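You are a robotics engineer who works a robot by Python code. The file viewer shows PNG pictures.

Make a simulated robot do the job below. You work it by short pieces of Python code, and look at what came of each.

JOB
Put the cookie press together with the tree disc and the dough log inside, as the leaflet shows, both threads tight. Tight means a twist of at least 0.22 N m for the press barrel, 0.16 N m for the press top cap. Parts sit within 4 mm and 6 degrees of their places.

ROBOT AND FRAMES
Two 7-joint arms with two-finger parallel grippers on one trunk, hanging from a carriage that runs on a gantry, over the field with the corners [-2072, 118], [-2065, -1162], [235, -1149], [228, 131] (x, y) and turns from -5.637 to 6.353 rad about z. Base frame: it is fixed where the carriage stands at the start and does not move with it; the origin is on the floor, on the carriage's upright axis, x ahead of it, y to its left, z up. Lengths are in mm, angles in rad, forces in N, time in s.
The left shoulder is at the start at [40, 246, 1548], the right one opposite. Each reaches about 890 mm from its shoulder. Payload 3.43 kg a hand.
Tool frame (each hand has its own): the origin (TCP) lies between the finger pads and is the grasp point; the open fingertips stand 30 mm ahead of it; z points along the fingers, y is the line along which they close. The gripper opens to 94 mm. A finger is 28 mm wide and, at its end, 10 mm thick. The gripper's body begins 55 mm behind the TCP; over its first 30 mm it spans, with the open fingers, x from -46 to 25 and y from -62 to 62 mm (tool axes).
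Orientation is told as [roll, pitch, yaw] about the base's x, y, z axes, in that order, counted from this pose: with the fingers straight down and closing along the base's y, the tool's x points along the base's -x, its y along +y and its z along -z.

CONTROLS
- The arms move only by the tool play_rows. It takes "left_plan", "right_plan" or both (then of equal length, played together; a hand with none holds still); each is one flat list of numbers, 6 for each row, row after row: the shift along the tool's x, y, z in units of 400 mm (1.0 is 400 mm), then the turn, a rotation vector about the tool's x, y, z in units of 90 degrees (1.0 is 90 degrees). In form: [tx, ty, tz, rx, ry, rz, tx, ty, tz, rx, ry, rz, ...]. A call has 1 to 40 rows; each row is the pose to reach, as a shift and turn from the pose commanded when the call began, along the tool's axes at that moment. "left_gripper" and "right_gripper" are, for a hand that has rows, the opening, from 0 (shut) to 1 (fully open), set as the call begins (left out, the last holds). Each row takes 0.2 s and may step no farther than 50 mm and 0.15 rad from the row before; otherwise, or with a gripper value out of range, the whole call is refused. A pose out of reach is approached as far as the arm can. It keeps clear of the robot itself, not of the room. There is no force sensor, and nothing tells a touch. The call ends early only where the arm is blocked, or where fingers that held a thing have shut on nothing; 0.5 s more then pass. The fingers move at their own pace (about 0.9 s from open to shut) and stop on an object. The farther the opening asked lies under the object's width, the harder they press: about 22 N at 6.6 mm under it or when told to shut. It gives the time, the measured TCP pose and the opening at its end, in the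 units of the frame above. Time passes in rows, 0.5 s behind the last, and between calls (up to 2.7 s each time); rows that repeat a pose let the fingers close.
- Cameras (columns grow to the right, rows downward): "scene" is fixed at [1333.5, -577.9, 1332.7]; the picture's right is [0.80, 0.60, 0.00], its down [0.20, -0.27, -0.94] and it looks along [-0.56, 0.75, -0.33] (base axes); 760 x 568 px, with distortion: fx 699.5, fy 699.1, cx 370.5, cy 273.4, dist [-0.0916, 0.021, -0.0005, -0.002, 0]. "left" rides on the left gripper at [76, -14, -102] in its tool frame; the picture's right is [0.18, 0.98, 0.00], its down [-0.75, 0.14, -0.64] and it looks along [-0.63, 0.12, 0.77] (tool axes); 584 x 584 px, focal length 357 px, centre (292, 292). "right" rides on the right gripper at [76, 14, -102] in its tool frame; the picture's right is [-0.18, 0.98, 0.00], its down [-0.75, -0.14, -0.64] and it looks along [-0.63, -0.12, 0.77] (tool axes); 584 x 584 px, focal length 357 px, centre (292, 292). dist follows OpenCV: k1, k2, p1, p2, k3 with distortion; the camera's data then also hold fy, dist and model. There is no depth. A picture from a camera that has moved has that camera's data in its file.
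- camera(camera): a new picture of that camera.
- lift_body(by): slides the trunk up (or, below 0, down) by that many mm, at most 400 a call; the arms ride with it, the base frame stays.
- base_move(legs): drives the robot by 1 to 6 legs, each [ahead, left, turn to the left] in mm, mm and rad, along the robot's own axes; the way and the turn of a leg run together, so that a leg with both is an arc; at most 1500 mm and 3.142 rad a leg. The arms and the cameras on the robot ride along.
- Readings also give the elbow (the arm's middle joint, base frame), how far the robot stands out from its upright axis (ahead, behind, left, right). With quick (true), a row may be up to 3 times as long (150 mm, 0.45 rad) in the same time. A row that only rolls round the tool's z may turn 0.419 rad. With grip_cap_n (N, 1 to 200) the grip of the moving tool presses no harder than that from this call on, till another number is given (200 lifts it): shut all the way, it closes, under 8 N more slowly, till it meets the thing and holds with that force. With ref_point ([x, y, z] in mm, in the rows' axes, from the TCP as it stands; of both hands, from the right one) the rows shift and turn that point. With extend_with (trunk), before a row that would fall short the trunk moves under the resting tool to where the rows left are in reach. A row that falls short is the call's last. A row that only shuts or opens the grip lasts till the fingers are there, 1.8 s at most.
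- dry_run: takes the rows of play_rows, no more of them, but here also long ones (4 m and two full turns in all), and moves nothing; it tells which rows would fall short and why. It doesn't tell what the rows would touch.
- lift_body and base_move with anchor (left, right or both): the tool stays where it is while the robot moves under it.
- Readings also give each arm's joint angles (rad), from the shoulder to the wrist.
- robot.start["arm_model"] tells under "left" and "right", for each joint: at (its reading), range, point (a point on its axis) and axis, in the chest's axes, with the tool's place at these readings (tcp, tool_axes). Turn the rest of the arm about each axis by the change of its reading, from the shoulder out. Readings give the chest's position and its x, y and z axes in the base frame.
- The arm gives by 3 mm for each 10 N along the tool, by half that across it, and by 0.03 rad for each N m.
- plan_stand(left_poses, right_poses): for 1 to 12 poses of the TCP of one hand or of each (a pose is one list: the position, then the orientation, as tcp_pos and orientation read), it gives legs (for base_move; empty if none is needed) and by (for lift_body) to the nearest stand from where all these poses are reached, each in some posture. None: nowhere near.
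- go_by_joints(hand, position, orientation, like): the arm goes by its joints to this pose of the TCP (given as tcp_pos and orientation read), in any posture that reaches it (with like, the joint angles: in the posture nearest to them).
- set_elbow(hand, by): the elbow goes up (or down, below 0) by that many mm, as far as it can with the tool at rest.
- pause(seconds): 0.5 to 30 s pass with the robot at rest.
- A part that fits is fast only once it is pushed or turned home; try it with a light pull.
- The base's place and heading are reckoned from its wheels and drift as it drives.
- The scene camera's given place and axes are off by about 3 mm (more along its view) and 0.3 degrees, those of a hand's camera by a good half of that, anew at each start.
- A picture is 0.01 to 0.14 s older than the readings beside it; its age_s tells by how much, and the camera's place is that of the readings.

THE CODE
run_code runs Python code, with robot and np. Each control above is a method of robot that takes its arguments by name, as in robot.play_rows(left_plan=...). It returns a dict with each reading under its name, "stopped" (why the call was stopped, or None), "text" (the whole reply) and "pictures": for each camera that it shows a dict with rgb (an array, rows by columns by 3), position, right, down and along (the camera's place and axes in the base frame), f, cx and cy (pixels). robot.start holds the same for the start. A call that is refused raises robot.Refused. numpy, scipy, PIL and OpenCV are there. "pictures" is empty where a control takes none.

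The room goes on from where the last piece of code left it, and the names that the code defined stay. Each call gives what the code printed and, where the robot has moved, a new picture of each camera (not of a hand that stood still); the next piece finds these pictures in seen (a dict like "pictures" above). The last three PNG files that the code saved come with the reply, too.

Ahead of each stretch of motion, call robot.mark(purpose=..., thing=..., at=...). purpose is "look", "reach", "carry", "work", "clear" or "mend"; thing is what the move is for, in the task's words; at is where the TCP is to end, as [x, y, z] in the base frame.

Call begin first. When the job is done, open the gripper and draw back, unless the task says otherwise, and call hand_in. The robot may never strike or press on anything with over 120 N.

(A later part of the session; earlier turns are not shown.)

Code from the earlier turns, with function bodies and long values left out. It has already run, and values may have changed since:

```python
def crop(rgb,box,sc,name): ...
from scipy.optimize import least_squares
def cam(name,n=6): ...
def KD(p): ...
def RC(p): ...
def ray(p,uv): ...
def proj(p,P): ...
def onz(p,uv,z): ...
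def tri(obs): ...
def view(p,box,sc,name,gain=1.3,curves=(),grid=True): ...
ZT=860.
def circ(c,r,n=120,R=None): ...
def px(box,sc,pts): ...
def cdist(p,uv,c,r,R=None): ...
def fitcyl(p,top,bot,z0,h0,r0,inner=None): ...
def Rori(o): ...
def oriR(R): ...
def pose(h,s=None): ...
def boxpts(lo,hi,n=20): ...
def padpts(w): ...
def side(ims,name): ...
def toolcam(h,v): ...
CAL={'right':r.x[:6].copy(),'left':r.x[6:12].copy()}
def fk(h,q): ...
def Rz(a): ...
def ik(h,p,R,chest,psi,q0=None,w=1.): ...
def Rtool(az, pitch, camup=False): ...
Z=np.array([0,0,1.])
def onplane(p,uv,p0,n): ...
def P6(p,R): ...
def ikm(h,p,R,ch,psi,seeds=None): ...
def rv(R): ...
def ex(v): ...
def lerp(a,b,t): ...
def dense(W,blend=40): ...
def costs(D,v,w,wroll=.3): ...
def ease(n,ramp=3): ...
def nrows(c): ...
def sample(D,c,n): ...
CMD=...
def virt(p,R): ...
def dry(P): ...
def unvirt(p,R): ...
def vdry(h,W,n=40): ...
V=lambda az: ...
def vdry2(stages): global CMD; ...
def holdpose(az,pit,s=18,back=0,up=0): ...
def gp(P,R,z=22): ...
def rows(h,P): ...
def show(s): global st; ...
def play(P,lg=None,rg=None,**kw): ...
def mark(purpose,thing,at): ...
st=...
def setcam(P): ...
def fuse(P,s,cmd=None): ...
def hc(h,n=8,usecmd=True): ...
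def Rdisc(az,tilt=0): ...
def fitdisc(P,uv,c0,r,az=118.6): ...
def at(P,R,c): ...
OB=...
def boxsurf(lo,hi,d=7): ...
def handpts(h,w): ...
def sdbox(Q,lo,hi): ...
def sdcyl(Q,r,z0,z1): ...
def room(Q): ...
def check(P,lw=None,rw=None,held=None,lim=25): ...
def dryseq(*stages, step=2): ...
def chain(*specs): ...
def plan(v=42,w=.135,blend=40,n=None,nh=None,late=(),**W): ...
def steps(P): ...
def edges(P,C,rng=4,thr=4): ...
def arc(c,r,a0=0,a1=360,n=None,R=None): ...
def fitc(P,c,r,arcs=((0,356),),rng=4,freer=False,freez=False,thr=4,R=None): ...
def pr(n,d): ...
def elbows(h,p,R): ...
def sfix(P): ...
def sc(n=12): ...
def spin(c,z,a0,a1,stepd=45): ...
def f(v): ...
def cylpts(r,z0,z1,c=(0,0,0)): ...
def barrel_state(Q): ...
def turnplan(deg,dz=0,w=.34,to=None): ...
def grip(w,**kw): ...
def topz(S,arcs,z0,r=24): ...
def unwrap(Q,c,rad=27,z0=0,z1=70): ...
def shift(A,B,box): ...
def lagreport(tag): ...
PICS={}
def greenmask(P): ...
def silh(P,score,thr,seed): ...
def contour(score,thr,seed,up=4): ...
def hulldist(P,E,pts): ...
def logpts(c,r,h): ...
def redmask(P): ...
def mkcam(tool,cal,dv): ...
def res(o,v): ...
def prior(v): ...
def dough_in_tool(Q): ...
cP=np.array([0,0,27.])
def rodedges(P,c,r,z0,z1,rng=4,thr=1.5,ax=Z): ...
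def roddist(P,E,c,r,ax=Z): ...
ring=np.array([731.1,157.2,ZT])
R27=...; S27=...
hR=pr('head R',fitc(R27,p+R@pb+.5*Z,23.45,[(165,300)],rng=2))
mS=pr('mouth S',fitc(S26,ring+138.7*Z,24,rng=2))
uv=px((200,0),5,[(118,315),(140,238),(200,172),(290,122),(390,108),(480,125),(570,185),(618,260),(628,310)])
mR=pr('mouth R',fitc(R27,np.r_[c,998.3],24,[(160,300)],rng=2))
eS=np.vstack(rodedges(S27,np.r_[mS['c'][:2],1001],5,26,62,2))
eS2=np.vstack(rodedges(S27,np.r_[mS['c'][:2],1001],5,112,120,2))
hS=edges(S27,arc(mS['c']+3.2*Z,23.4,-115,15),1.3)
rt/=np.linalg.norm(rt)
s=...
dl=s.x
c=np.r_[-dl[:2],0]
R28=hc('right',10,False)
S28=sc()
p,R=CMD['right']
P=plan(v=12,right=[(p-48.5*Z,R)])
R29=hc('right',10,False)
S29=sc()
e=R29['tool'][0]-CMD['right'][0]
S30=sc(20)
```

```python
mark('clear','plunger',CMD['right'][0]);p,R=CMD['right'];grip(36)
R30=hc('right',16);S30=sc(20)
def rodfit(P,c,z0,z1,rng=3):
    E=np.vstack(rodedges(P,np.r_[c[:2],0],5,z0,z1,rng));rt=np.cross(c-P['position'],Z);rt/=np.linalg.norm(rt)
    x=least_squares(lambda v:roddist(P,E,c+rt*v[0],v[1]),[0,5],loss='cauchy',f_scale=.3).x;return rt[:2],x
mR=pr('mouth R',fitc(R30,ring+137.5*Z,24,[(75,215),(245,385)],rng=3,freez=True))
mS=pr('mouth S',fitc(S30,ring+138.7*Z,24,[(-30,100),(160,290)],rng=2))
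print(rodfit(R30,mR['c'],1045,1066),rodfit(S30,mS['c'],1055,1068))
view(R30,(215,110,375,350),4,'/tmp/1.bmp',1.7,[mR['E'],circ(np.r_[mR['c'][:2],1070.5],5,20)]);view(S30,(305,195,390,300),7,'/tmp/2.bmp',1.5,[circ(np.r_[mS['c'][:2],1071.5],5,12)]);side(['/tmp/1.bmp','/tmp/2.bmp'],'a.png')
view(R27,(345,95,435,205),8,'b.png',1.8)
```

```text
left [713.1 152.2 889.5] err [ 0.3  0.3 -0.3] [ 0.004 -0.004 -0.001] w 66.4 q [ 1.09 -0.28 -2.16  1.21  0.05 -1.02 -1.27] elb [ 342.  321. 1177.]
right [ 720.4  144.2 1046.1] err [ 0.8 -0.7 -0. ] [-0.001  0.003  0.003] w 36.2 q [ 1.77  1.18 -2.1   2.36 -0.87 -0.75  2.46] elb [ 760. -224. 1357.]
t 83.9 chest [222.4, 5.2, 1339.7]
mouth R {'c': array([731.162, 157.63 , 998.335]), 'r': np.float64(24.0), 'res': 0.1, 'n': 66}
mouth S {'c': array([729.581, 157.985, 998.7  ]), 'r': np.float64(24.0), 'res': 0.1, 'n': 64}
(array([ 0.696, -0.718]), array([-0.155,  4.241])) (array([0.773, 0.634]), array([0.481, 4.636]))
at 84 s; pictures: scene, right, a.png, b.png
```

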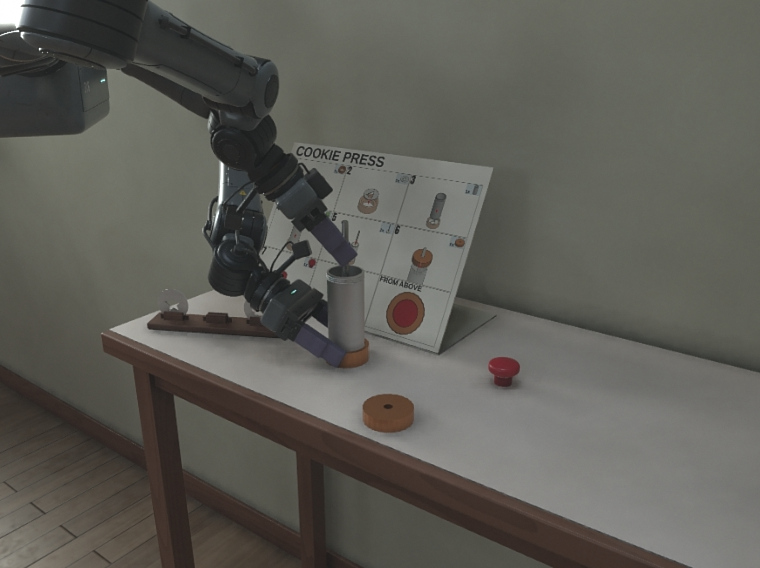

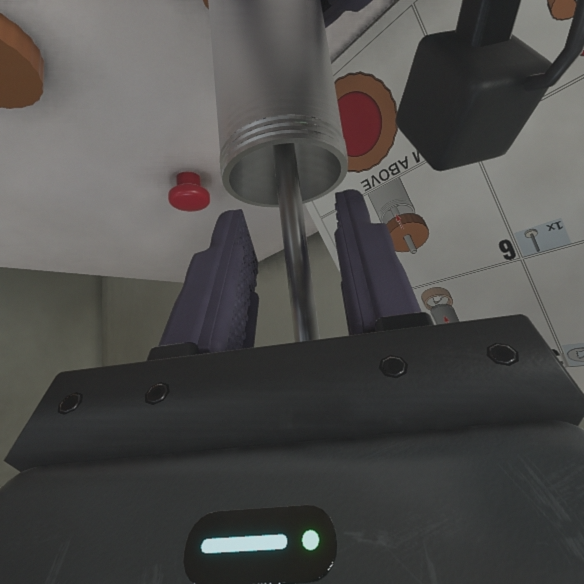

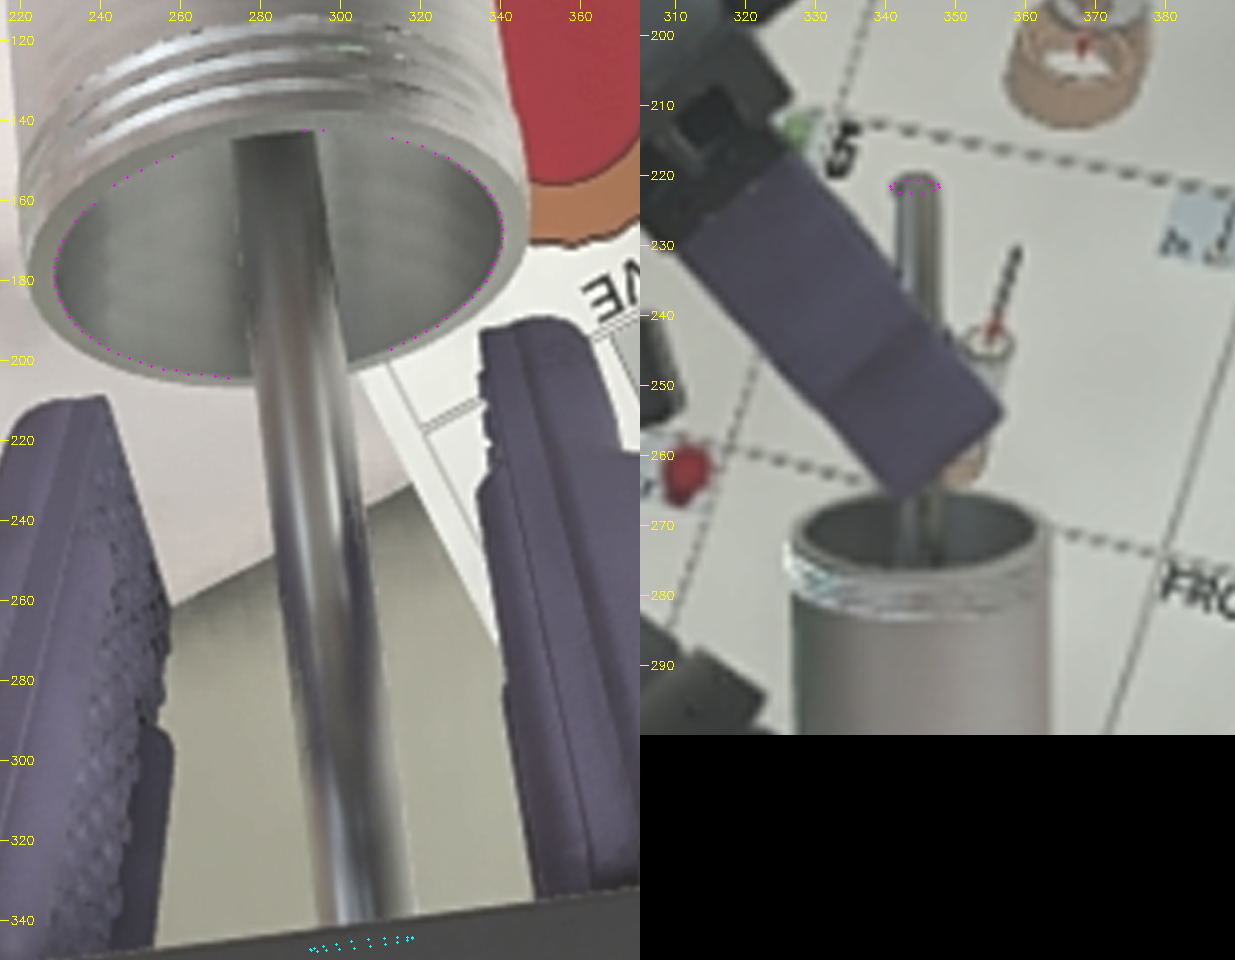

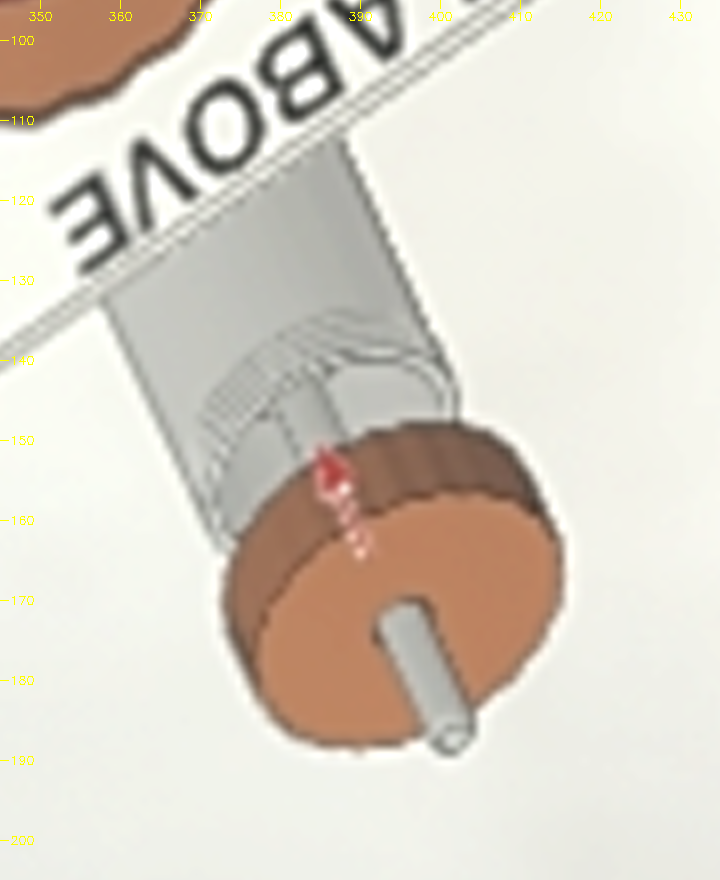

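```python
ring=np.array([731.1,157.4,ZT]);OB['rod']=[ring,5,212.5];CP=np.array([881.3,53.6,ZT]);OB['cap'][0]=CP
fw=Rtool(55,0)[:,2]
A=dict(blend=[25,60,30],right=[at(ring-42*fw+185*Z,Rtool(66,56),cP),([800,50,1030],Rtool(125,80)),(CP+95*Z,V(195)),(CP+36*Z,V(200))])
Ps=chain(A,dict(right=[(CP+100*Z,V(205)),([830,90,1135],V(290)),(ring+275*Z,V(350))]),dict(right=[(ring+165*Z,V(350))]),dict(w=.3,right=spin(ring,1023,350,35)))
check(Ps[0],rw=36,lim=40);check(Ps[0],rw=78,lim=40);t=dry(Ps[0]);print(t);dryseq(*Ps);steps(Ps[0])
```

```text
23 rows; {('right', 'table'): (6.0, 23), ('right', 'cap'): (-6.0, 23), ('right', 'barrel'): (18.3, 1), ('right', 'rod'): (12.6, 1), ('hands',): (19.1, 2)}
23 rows; {('right', 'table'): (6.0, 23), ('right', 'cap'): (6.7, 23), ('right', 'barrel'): (23.0, 1), ('right', 'rod'): (33.2, 2), ('hands',): (1.0, 3)}
every row is in reach
every row is in reach
right max step 27.4 0.132
at 84 s; pictures: scene
```

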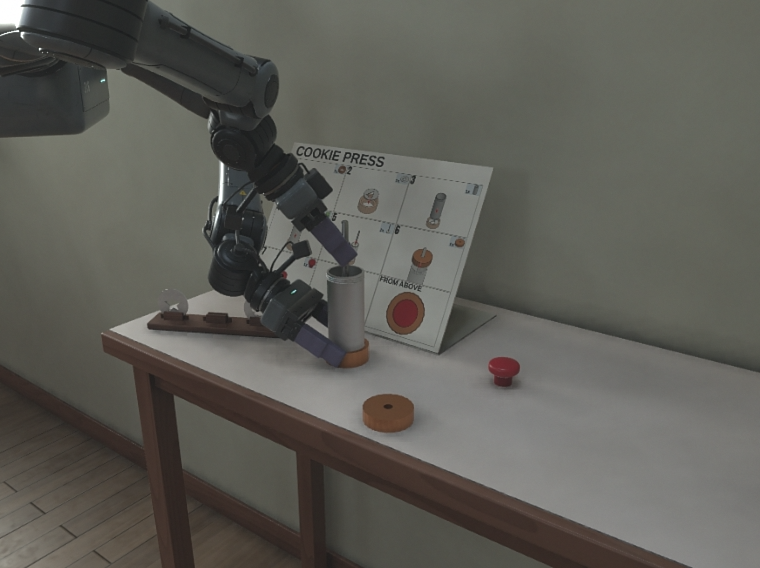

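```python
for d,az in(([-12,-35,215],72),([-8,-25,225],72),([-5,-28,220],78)):
    A=dict(blend=[25,60,30],right=[at(ring+d,Rtool(az,58),cP),([795,55,1050],Rtool(125,80)),(CP+95*Z,V(195)),(CP+36*Z,V(200))])
    P=plan(**A);print(d);check(P,rw=36,lim=40);check(P,rw=78,lim=40);print(dry(P))
```

```text
[-12, -35, 215]
23 rows; {('right', 'table'): (6.0, 23), ('right', 'cap'): (-6.0, 23), ('right', 'barrel'): (20.8, 1), ('right', 'rod'): (10.8, 2), ('hands',): (23.9, 1)}
23 rows; {('right', 'table'): (6.0, 23), ('right', 'cap'): (6.7, 23), ('right', 'barrel'): (24.7, 1), ('right', 'rod'): (31.8, 2), ('hands',): (16.2, 3)}
every row is in reach
[-8, -25, 225]
23 rows; {('right', 'table'): (6.0, 23), ('right', 'cap'): (-6.0, 23), ('right', 'barrel'): (21.9, 1), ('right', 'rod'): (11.4, 2), ('hands',): (25.1, 1)}
23 rows; {('right', 'table'): (6.0, 23), ('right', 'cap'): (6.7, 23), ('right', 'barrel'): (25.6, 1), ('right', 'rod'): (32.3, 3), ('hands',): (18.2, 1)}
every row is in reach
[-5, -28, 220]
23 rows; {('right', 'table'): (6.0, 23), ('right', 'cap'): (-6.0, 23), ('right', 'barrel'): (20.1, 1), ('right', 'rod'): (9.7, 3), ('hands',): (24.3, 1)}
23 rows; {('right', 'table'): (6.0, 23), ('right', 'cap'): (6.7, 23), ('right', 'barrel'): (23.9, 1), ('right', 'rod'): (30.7, 3), ('hands',): (17.3, 1)}
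every row is in reach
at 84 s; pictures: scene
```

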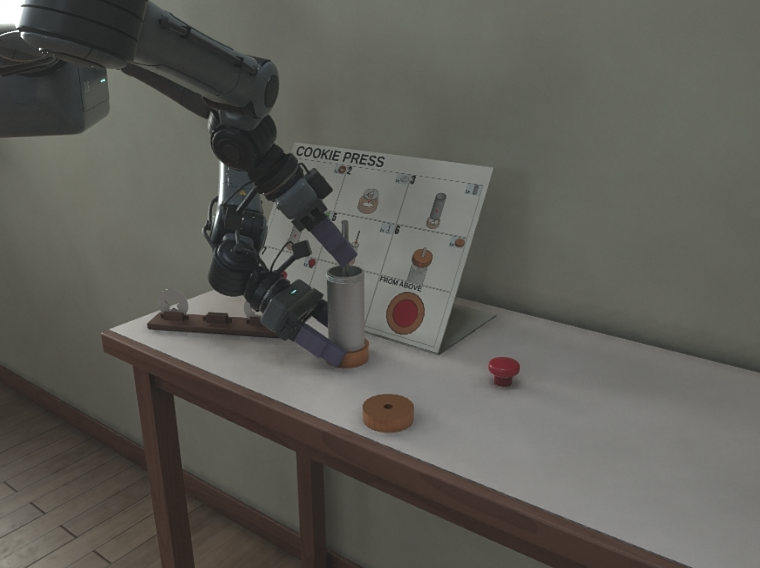

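```python
A=dict(blend=[25,60,30],right=[at(ring+[-8,-25,225],Rtool(72,58),cP),([795,55,1050],Rtool(125,80)),(CP+100*Z,V(195)),(CP+52*Z,V(200))])
P=plan(**A);t=dry(P);print(t)
if t.startswith('every'):
    mark('reach','press top cap',CP+36*Z);play(P,rg=78)
    R31=hc('right',10);S31=sc(24)
    h=pr('hole',fitc(R31,CP+18*Z,5.76,rng=5,freer=True));o=pr('outer',fitc(R31,h['c'],32.2,[(125,275)],rng=3,freer=True));p,R=R31['tool'];print(R.T@(h['c']-p))
```

```text
every row is in reach
left [713.2 152.2 889.5] err [ 0.4  0.3 -0.3] [ 0.004 -0.004 -0.001] w 66.4 q [ 1.08 -0.29 -2.17  1.2   0.05 -1.02 -1.27] elb [ 345.  323. 1176.]
right [881.2  52.4 912.1] err [-0.1 -1.2  0.1] [-0.003 -0.004  0.002] w 78.2 q [ 1.59  1.   -2.15  1.45 -1.01  0.07 -0.63] elb [ 768. -164. 1324.]
t 89.0 chest [222.9, 4.6, 1341.3]
hole {'c': array([882.435,  54.025, 878.   ]), 'r': np.float64(5.82), 'res': 0.1, 'n': 89}
outer {'c': array([882.36 ,  54.002, 878.   ]), 'r': np.float64(32.04), 'res': 0.3, 'n': 37}
[ 1.349 -0.219 33.916]
at 89 s; pictures: scene, right
```

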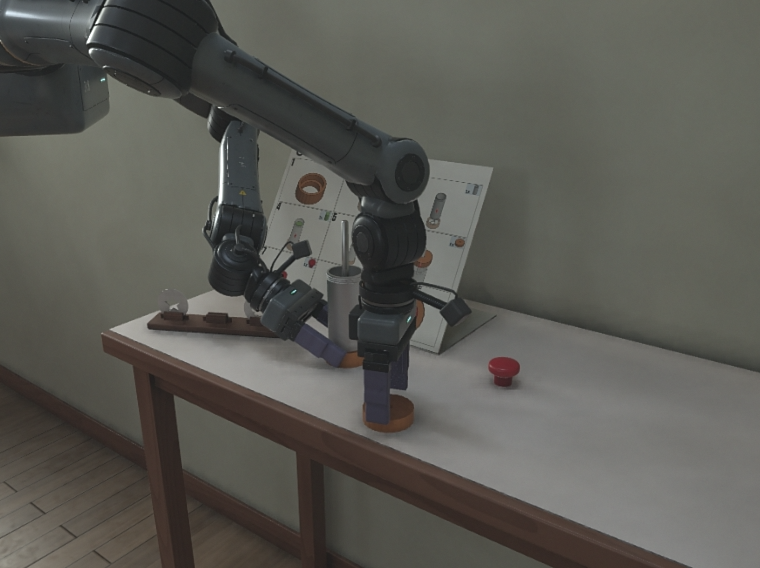

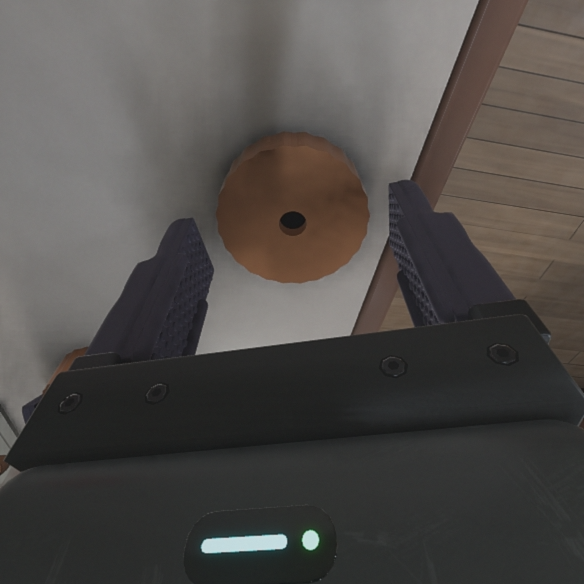

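```python
p,R=CMD['right']
play(plan(v=10,right=[(p+R@[.8,-.2,0]-16.3*Z,R)]))
grip(0,grip_cap_n=12)
R32=hc('right',10)
def cap_in_tool(Q,rod=False):
    tc=toolcam('right',CAL['right']);tc['rgb']=Q['rgb']
    o=fitc(tc,[0,0,18.5],32.15,[(130,240)],rng=4)
    if rod:print('cap outer',o['c'],o['res']);return
    h=fitc(tc,[0,0,18.5],5.82,rng=4)
    s=least_squares(lambda v:np.r_[cdist(tc,h['E'],v[:3],v[3])*.5,cdist(tc,o['E'],v[:3],32.15)],[0,0,18.5,5.8]);print('cap in tool',s.x,'hole at z18.5',h['c']);return h['c']
ch=cap_in_tool(R32)
OB.pop('cap')
tgt=at(ring+(212.5+18+4)*Z,V(350),ch)
P=plan(blend=[40,60,15],right=[(CP+100*Z,V(205)),([835,85,1135],V(290)),(tgt[0]+18*Z,V(350)),tgt])
check(P,held=cylpts(32.3,18.5,36.5),lim=45);t=dry(P);print(t)
if t.startswith('every') and 62<st['right_grip_width']<66:
    mark('carry','press top cap',ring+168*Z);play(P)
    R33=hc('right',12);S33=sc(20);ch=cap_in_tool(R33)
    view(R33,(205,70,385,330),4,'a.png',1.6);view(S33,(305,175,390,300),8,'b.png',1.5)
```

```text
left [713.2 152.2 889.5] err [ 0.4  0.3 -0.3] [ 0.004 -0.004 -0.001] w 66.4 q [ 1.08 -0.29 -2.17  1.2   0.05 -1.02 -1.27] elb [ 345.  323. 1176.]
right [882.4  53.5 895. ] err [ 0.4 -0.6 -0.7] [-0.001 -0.004  0.002] w 78.2 q [ 1.55  0.98 -2.15  1.41 -0.98  0.07 -0.63] elb [ 770. -154. 1320.]
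t 90.1 chest [223.0, 4.6, 1341.3]
left [713.1 152.1 889.5] err [ 0.3  0.2 -0.3] [ 0.003 -0.004 -0.002] w 66.4 q [ 1.08 -0.29 -2.17  1.2   0.05 -1.02 -1.27] elb [ 345.  323. 1176.]
right [882.3  53.4 894.8] err [ 0.3 -0.7 -0.9] [-0.001 -0.004 -0.   ] w 64.5 q [ 1.55  0.98 -2.15  1.41 -0.98  0.07 -0.63] elb [ 770. -154. 1320.]
t 91.3 chest [223.0, 4.6, 1341.3]
cap in tool [ 0.241  0.134 17.629  5.789] hole at z18.5 [-0.298  0.039 18.5  ]
23 rows; {('right', 'table'): (19.2, 1), ('right', 'rod'): (29.2, 23), ('held', 'table'): (12.7, 1), ('held', 'rod'): (22.9, 20)}
every row is in reach
left [713.2 152.1 889.5] err [ 0.4  0.2 -0.3] [ 0.004 -0.004 -0.001] w 66.4 q [ 1.08 -0.29 -2.17  1.2   0.05 -1.02 -1.27] elb [ 345.  323. 1176.]
right [ 730.2  158.  1112.4] err [-0.6  0.6 -0.6] [-0.004 -0.002 -0.003] w 64.4 q [ 2.13  0.8  -2.2   1.97 -1.24  0.27 -2.62] elb [ 750. -121. 1460.]
t 96.3 chest [223.0, 4.6, 1341.1]
cap in tool [ 0.21   0.099 17.765  5.946] hole at z18.5 [-0.236  0.036 18.5  ]
at 96 s; pictures: scene, right, a.png, b.png
```

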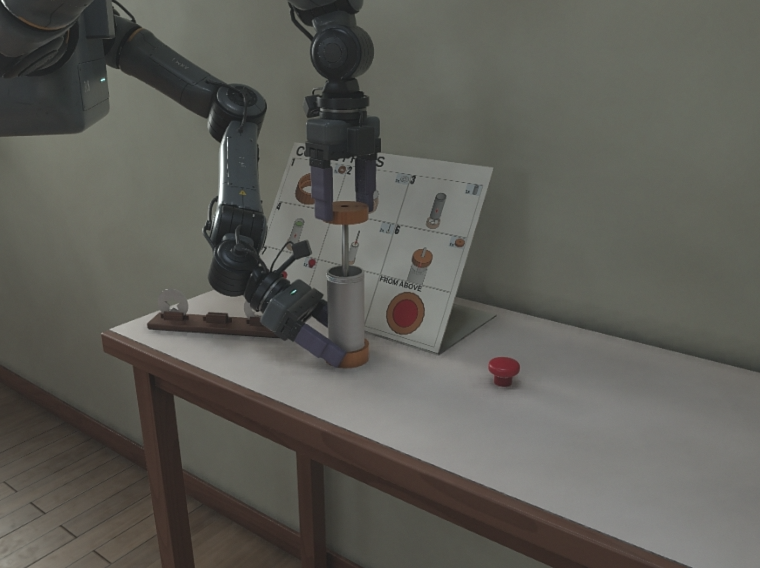

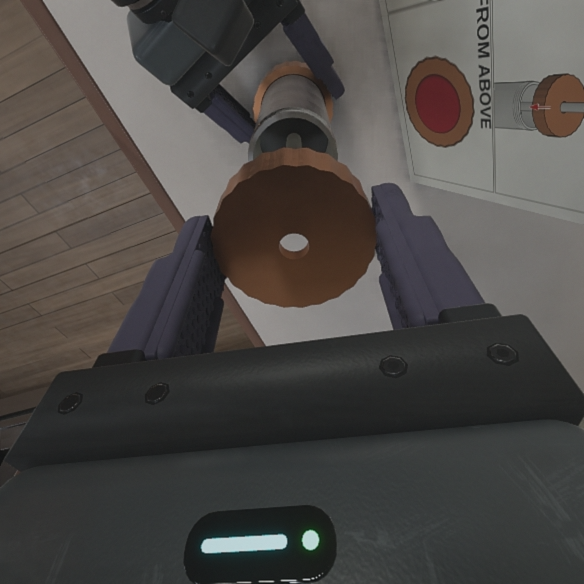

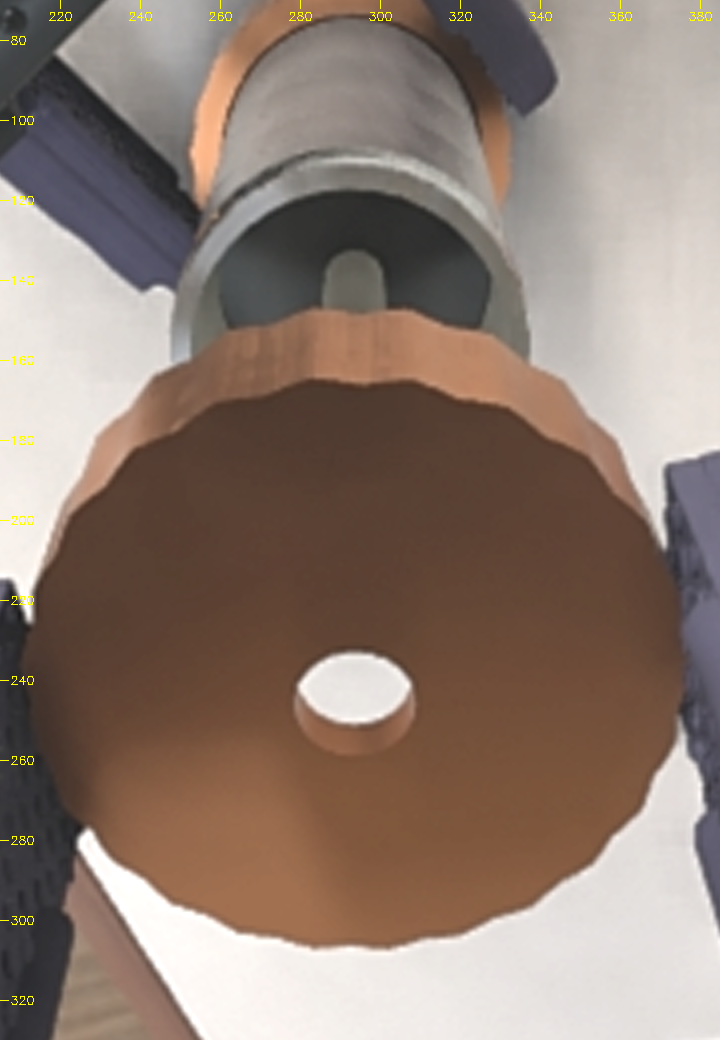

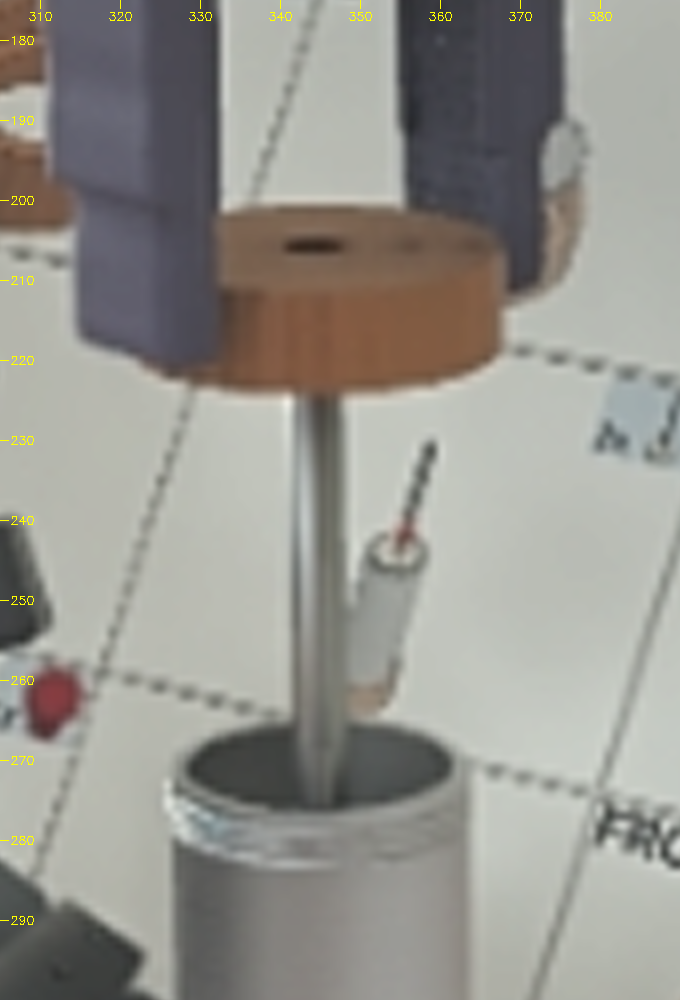

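```python
p,R=R33['tool'];hw=p+R@[.1,.08,17.9]
mR=pr('mouth R',fitc(R33,ring+138*Z,24,[(85,235)],rng=2.5))
a1,x1=rodfit(R33,mR['c'],975,995,2)
hS=pr('hole S',fitc(S33,np.r_[mS['c'][:2],1095],5.8,rng=1.5,freez=False))
a2,x2=rodfit(S33,mS['c'],1045,1066,2);print('hole',hw,a1,x1,a2,x2)
print('hand: rod-hole',(mR['c']-hw)[:2],'scene lateral rod-hole',x2[0]-a2@(hS['c']-mS['c'])[:2],'hand in that direction',a2@(mR['c']-hw)[:2]+x2[0])
```

```text
mouth R {'c': array([730.749, 157.041, 998.   ]), 'r': np.float64(24.0), 'res': 0.1, 'n': 34}
hole S {'c': array([ 731.152,  157.033, 1095.   ]), 'r': np.float64(5.8), 'res': 0.14, 'n': 89}
hole [ 729.823  158.259 1094.772] [-0.365 -0.931] [0.479 4.917] [0.773 0.634] [0.499 4.547]
hand: rod-hole [ 0.926 -1.218] scene lateral rod-hole -0.1107590574228387 hand in that direction 0.4425617410425311
at 96 s; pictures: none, as the robot has not moved
```

```python
p,R=CMD['right']
play(plan(v=9,right=[(p+[.9,-1.2,-14.5],R)]))
R34=hc('right',12);S34=sc(12)
tc=toolcam('right',CAL['right']);tc['rgb']=R34['rgb'];zt=R34['tool'][0][2]-1072.5
view(tc,(270,222,318,268),18,'a.png',1.6,[circ([.1,.08,17.9],5.85,40),circ([.1,.08,23.9],5.85,40),circ([.1,.08,zt+1],5,40)])
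p,R=R34['tool'];mR=pr('mouth R',fitc(R34,ring+138*Z,24,[(95,225)],rng=2.5));print(zt,mR['c']-(p+R@[.1,.08,17.9]))
```

```text
left [713.1 152.1 889.5] err [ 0.3  0.2 -0.3] [ 0.004 -0.004 -0.001] w 66.4 q [ 1.08 -0.29 -2.17  1.2   0.05 -1.02 -1.27] elb [ 345.  323. 1176.]
right [ 731.8  156.6 1098.3] err [ 0.1  0.4 -0.2] [-0.004 -0.004 -0.007] w 64.4 q [ 2.1   0.8  -2.21  1.96 -1.22  0.24 -2.62] elb [ 752. -118. 1450.]
t 97.4 chest [223.0, 4.6, 1341.1]
mouth R {'c': array([730.966, 156.845, 998.   ]), 'r': np.float64(24.0), 'res': 0.1, 'n': 31}
25.873278832817505 [ -0.825  -0.211 -82.473]
at 97 s; pictures: scene, right, a.png
```

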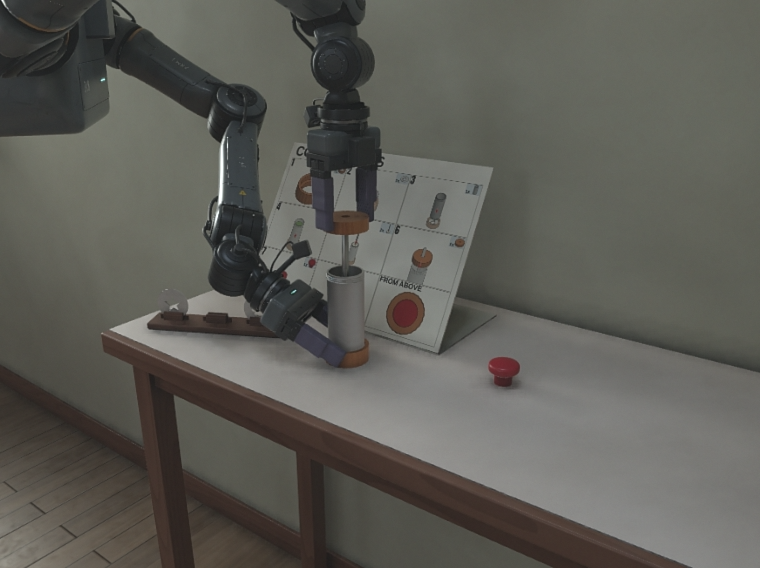

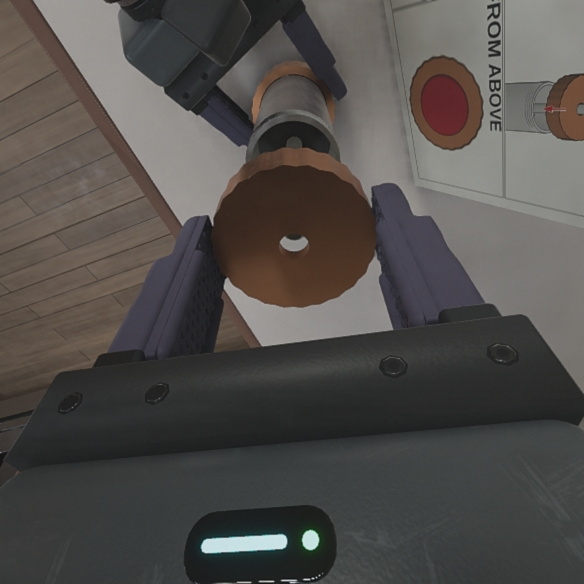

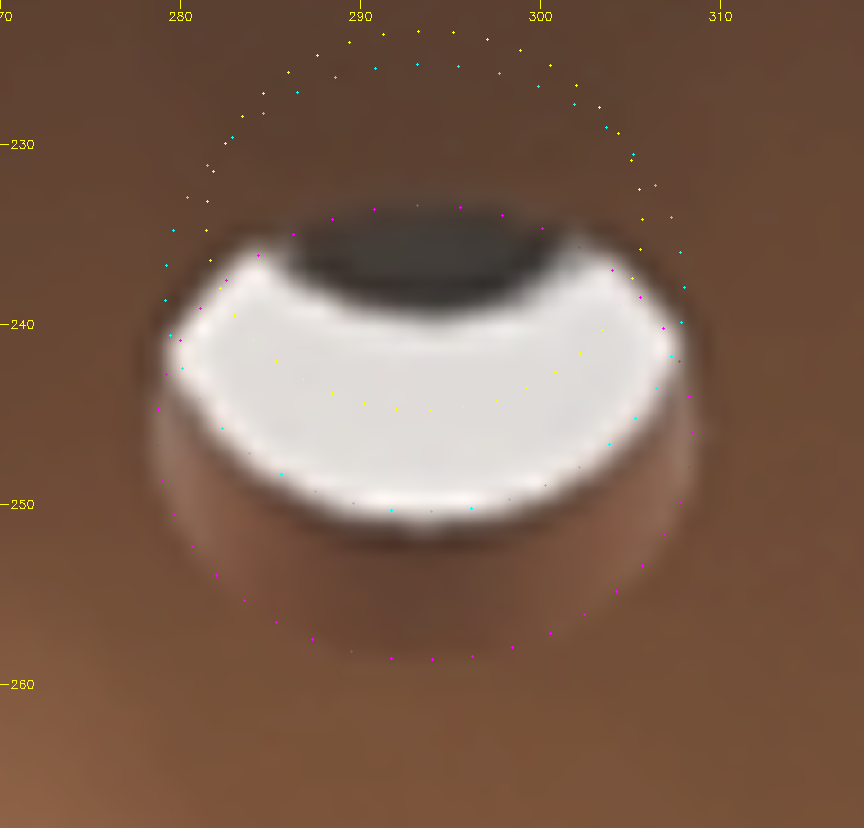

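```python
hS=pr('hole S',fitc(S34,np.r_[mS['c'][:2],1080.5],5.8,rng=1.5));a2,x2=rodfit(S34,mS['c'],1035,1052,2)
lat=x2[0]-a2@(hS['c']-mS['c'])[:2];print('scene lateral rod-hole',lat)
dl=np.linalg.solve(np.array([a2,[-.365,-.931]]),[lat,-.1]);print(dl)
c=np.r_[np.clip(.5*dl+.5*np.array([-.7,0]),-1.2,1.2),0];print(c)
p,R=CMD['right'];play({'right':[(p+c-1*Z,R),(p+c-3.5*Z,R),(p+c-6*Z,R),(p+c-8.5*Z,R)]})
R35=hc('right',12,False);print(R35['tool'][0]-CMD['right'][0])
tc['rgb']=R35['rgb'];view(tc,(270,222,318,268),18,'a.png',1.8)
```

```text
hole S {'c': array([ 731.985,  157.078, 1080.5  ]), 'r': np.float64(5.8), 'res': 0.15, 'n': 89}
scene lateral rod-hole -1.1690182084779768
[-2.36   1.033]
[-1.2    0.516  0.   ]
left [713.1 152.1 889.5] err [ 0.3  0.2 -0.3] [ 0.004 -0.004 -0.001] w 66.4 q [ 1.08 -0.29 -2.17  1.2   0.05 -1.02 -1.27] elb [ 345.  323. 1176.]
right [ 730.   157.5 1090.3] err [-0.5  0.8  0.3] [-0.003 -0.005 -0.007] w 64.4 q [ 2.08  0.8  -2.21  1.96 -1.21  0.22 -2.62] elb [ 751. -113. 1449.]
t 98.6 chest [222.9, 4.6, 1341.1]
[-1.055  1.007  0.82 ]
at 99 s; pictures: scene, right, a.png
```

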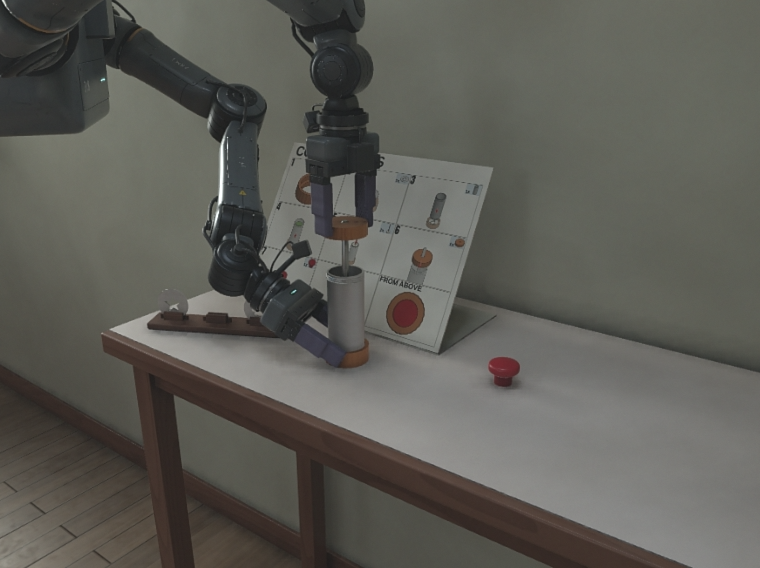

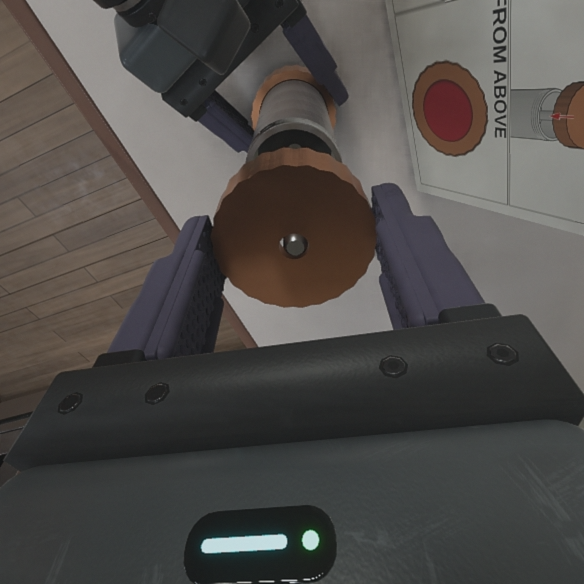

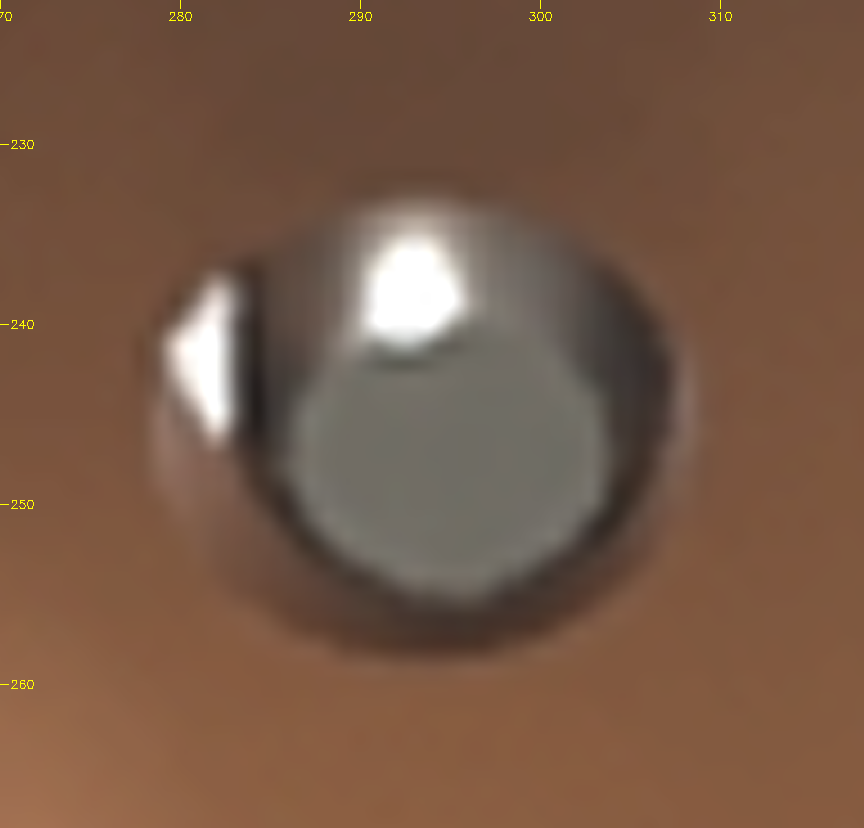

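```python
p,R=CMD['right']
P=plan(v=13,right=[(np.r_[p[:2]+[.4,.3],1026],R)]);check(P,lim=40);print(dry(P));play(P)
R36=hc('right',12,False);S36=sc(20);L36=hc('left',10);print(R36['tool'][0]-CMD['right'][0]);cap_in_tool(R33,True);cap_in_tool(R36,True)
view(S36,(305,195,390,300),8,'b.png',1.5)
```

```text
7 rows; {('right', 'barrel'): (4.2, 7), ('right', 'rod'): (8.5, 7)}
every row is in reach
left [713.2 152.1 889.5] err [ 0.4  0.2 -0.3] [ 0.003 -0.004 -0.   ] w 66.4 q [ 1.08 -0.29 -2.17  1.2   0.05 -1.02 -1.27] elb [ 345.  323. 1176.]
right [ 731.2  158.2 1027.8] err [0.3 1.2 1.8] [-0.004 -0.004 -0.008] w 64.4 q [ 1.96  0.77 -2.26  1.92 -1.1   0.12 -2.62] elb [ 759.  -98. 1420.]
t 100.2 chest [223.1, 4.4, 1341.1]
[-0.391  0.899  2.324]
cap outer [-0.478 -0.077 18.5  ] 0.29
cap outer [-0.25  -0.033 18.5  ] 0.4
at 100 s; pictures: scene, right, b.png
```

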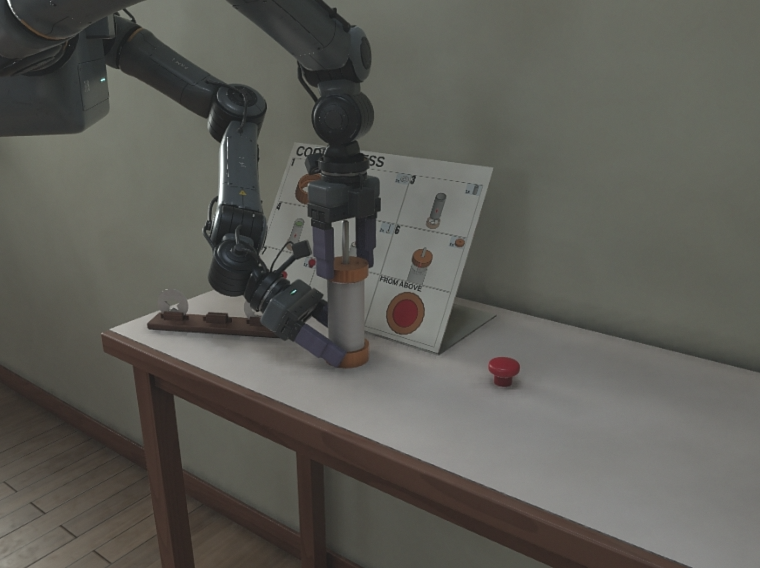

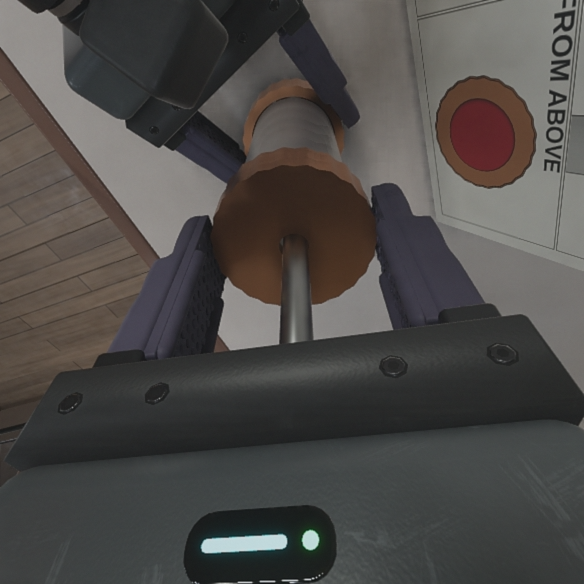

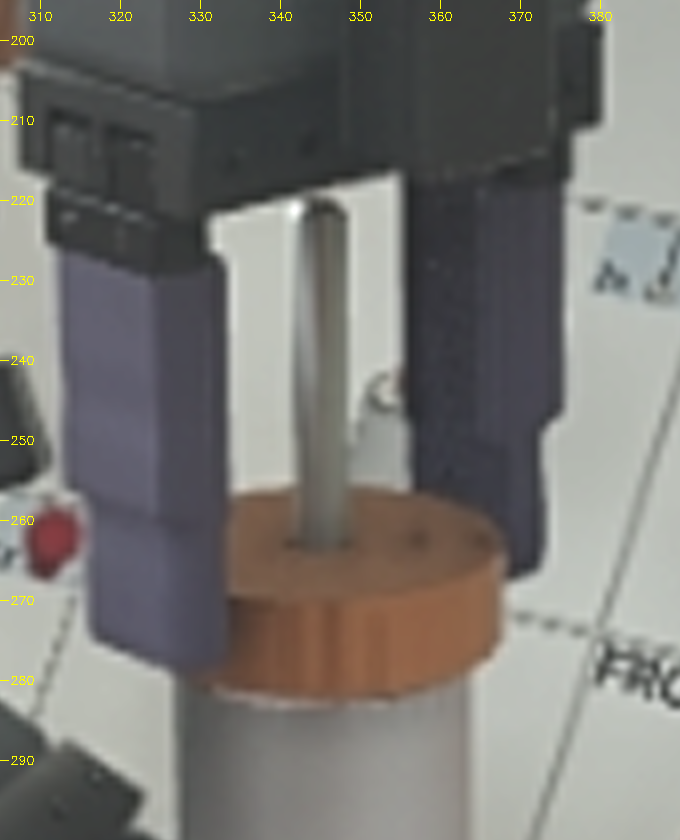

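```python
L13=L36
P=turnplan(318,-2.4);t=dry(P);print(t);check(P,rw=76,lim=40)
if t.startswith('every'):
    mark('work','press top cap',ring+162.3*Z)
    play(P,rg=0,grip_cap_n=10);Q=lagreport('c1');print(Q['tool'][0]);cap_in_tool(Q,True)
    view(S36,(305,195,390,300),7,'/tmp/1.bmp',1.5);view(PICS['c1'][2],(305,195,390,300),7,'/tmp/2.bmp',1.5);side(['/tmp/1.bmp','/tmp/2.bmp'],'a.png')
```

```text
every row is in reach
19 rows; {('right', 'barrel'): (9.8, 3), ('right', 'rod'): (6.1, 19), ('hands',): (7.7, 15)}
left [713.3 152.2 889.5] err [ 0.5  0.3 -0.3] [ 0.003 -0.004 -0.003] w 66.4 q [ 1.09 -0.28 -2.16  1.21  0.05 -1.03 -1.27] elb [ 342.  322. 1176.]
right [ 732.1  156.6 1023.9] err [ 1.2 -0.4  0.3] [-0.002  0.003 -0.002] w 64.4 q [ 1.76  0.86 -1.98  1.89 -1.28  0.04  2.86] elb [ 771. -113. 1370.]
t 104.4 chest [221.8, 6.6, 1339.2]
yaw lag [-0.002  0.002 -0.001] left view [-0.302  0.377] [-0.051  0.499] ring [ 0.318 -0.028]
[ 731.18   156.573 1024.408]
cap outer [-1.32  -0.217 18.5  ] 0.2
at 104 s; pictures: scene, right, a.png
```

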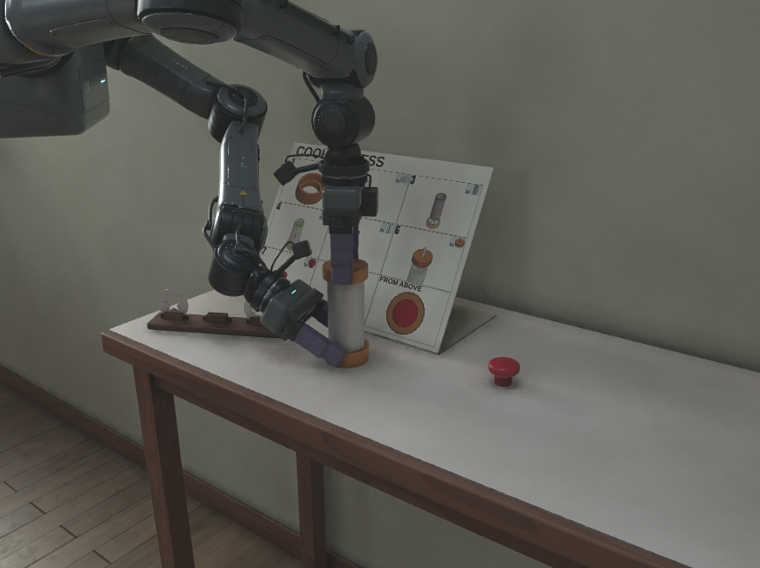

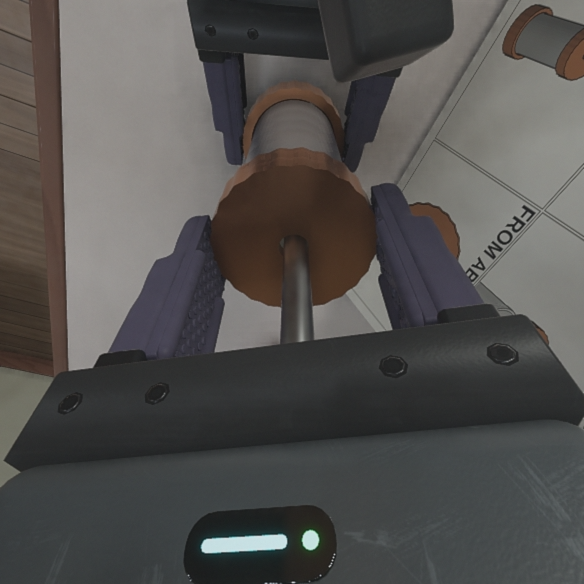

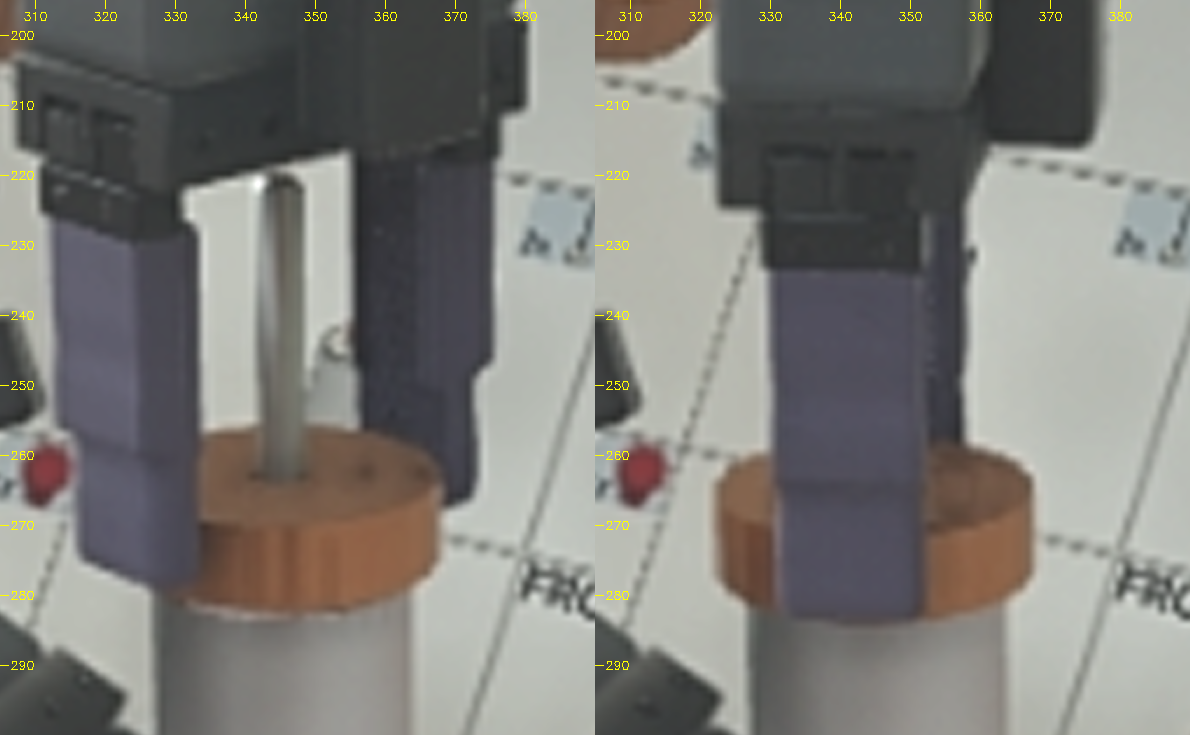

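```python
grip(73)
P=turnplan(-315,.4,w=.40);t=dry(P);print(t)
if t.startswith('every'):
    play(P);grip(0);Q=lagreport('c2');cap_in_tool(Q,True)
    play(turnplan(315,-2.9));Q=lagreport('c3');print(Q['tool'][0]);cap_in_tool(Q,True)
    view(PICS['c1'][2],(305,195,390,300),7,'/tmp/1.bmp',1.5);view(PICS['c3'][2],(305,195,390,300),7,'/tmp/2.bmp',1.5);side(['/tmp/1.bmp','/tmp/2.bmp'],'a.png')
    view(PICS['c2'][0],(200,135,390,320),3.2,'/tmp/1.bmp',1.8);view(Q,(200,135,390,320),3.2,'/tmp/2.bmp',1.8);side(['/tmp/1.bmp','/tmp/2.bmp'],'b.png')
```

```text
left [713.2 152.2 889.5] err [ 0.4  0.3 -0.3] [ 0.003 -0.004 -0.003] w 66.4 q [ 1.09 -0.28 -2.16  1.21  0.05 -1.03 -1.27] elb [ 342.  322. 1176.]
right [ 731.7  157.6 1023.3] err [ 0.8  0.6 -0.3] [-0.002  0.003 -0.004] w 73.0 q [ 1.75  0.86 -1.98  1.89 -1.28  0.04  2.86] elb [ 769. -116. 1374.]
t 105.1 chest [221.8, 6.6, 1339.1]
every row is in reach
left [713.2 152.1 889.5] err [ 0.4  0.2 -0.3] [ 0.003 -0.004 -0.003] w 66.4 q [ 1.09 -0.28 -2.16  1.21  0.05 -1.02 -1.27] elb [ 342.  322. 1176.]
right [ 731.9  157.7 1023.8] err [ 1.   0.7 -0.2] [-0.    -0.002 -0.   ] w 73.0 q [ 1.94  0.78 -2.25  1.92 -1.1   0.11 -2.59] elb [ 763.  -99. 1415.]
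t 108.7 chest [222.4, 5.5, 1339.9]
left [713.2 152.1 889.5] err [ 0.4  0.2 -0.3] [ 0.003 -0.004 -0.002] w 66.4 q [ 1.09 -0.28 -2.16  1.21  0.05 -1.02 -1.27] elb [ 342.  322. 1176.]
right [ 731.9  157.4 1023.7] err [ 1.   0.4 -0.3] [-0.001 -0.002  0.002] w 65.5 q [ 1.94  0.78 -2.25  1.92 -1.1   0.11 -2.59] elb [ 763.  -99. 1415.]
t 109.6 chest [222.4, 5.5, 1339.9]
yaw lag [-0.    -0.002  0.002] left view [-0.234  0.058] [-0.036  0.143] ring [0.143 0.038]
cap outer [-1.632 -0.277 18.5  ] 0.43
left [713.3 152.2 889.4] err [ 0.5  0.3 -0.4] [ 0.003 -0.004 -0.003] w 66.4 q [ 1.09 -0.28 -2.16  1.21  0.05 -1.02 -1.27] elb [ 342.  322. 1176.]
right [ 731.2  156.7 1020.7] err [ 0.3 -0.3 -0.4] [0.001 0.001 0.   ] w 65.5 q [ 1.73  0.86 -1.95  1.88 -1.29  0.02  2.85] elb [ 770. -112. 1369.]
t 113.8 chest [222.7, 6.2, 1338.7]
yaw lag [-0.001  0.001  0.001] left view [-0.454  0.717] [-0.206  0.795] ring [ 0.328 -0.024]
[ 730.969  157.179 1021.214]
cap outer [-1.85  -0.299 18.5  ] 0.31
at 114 s; pictures: scene, right, a.png, b.png
```

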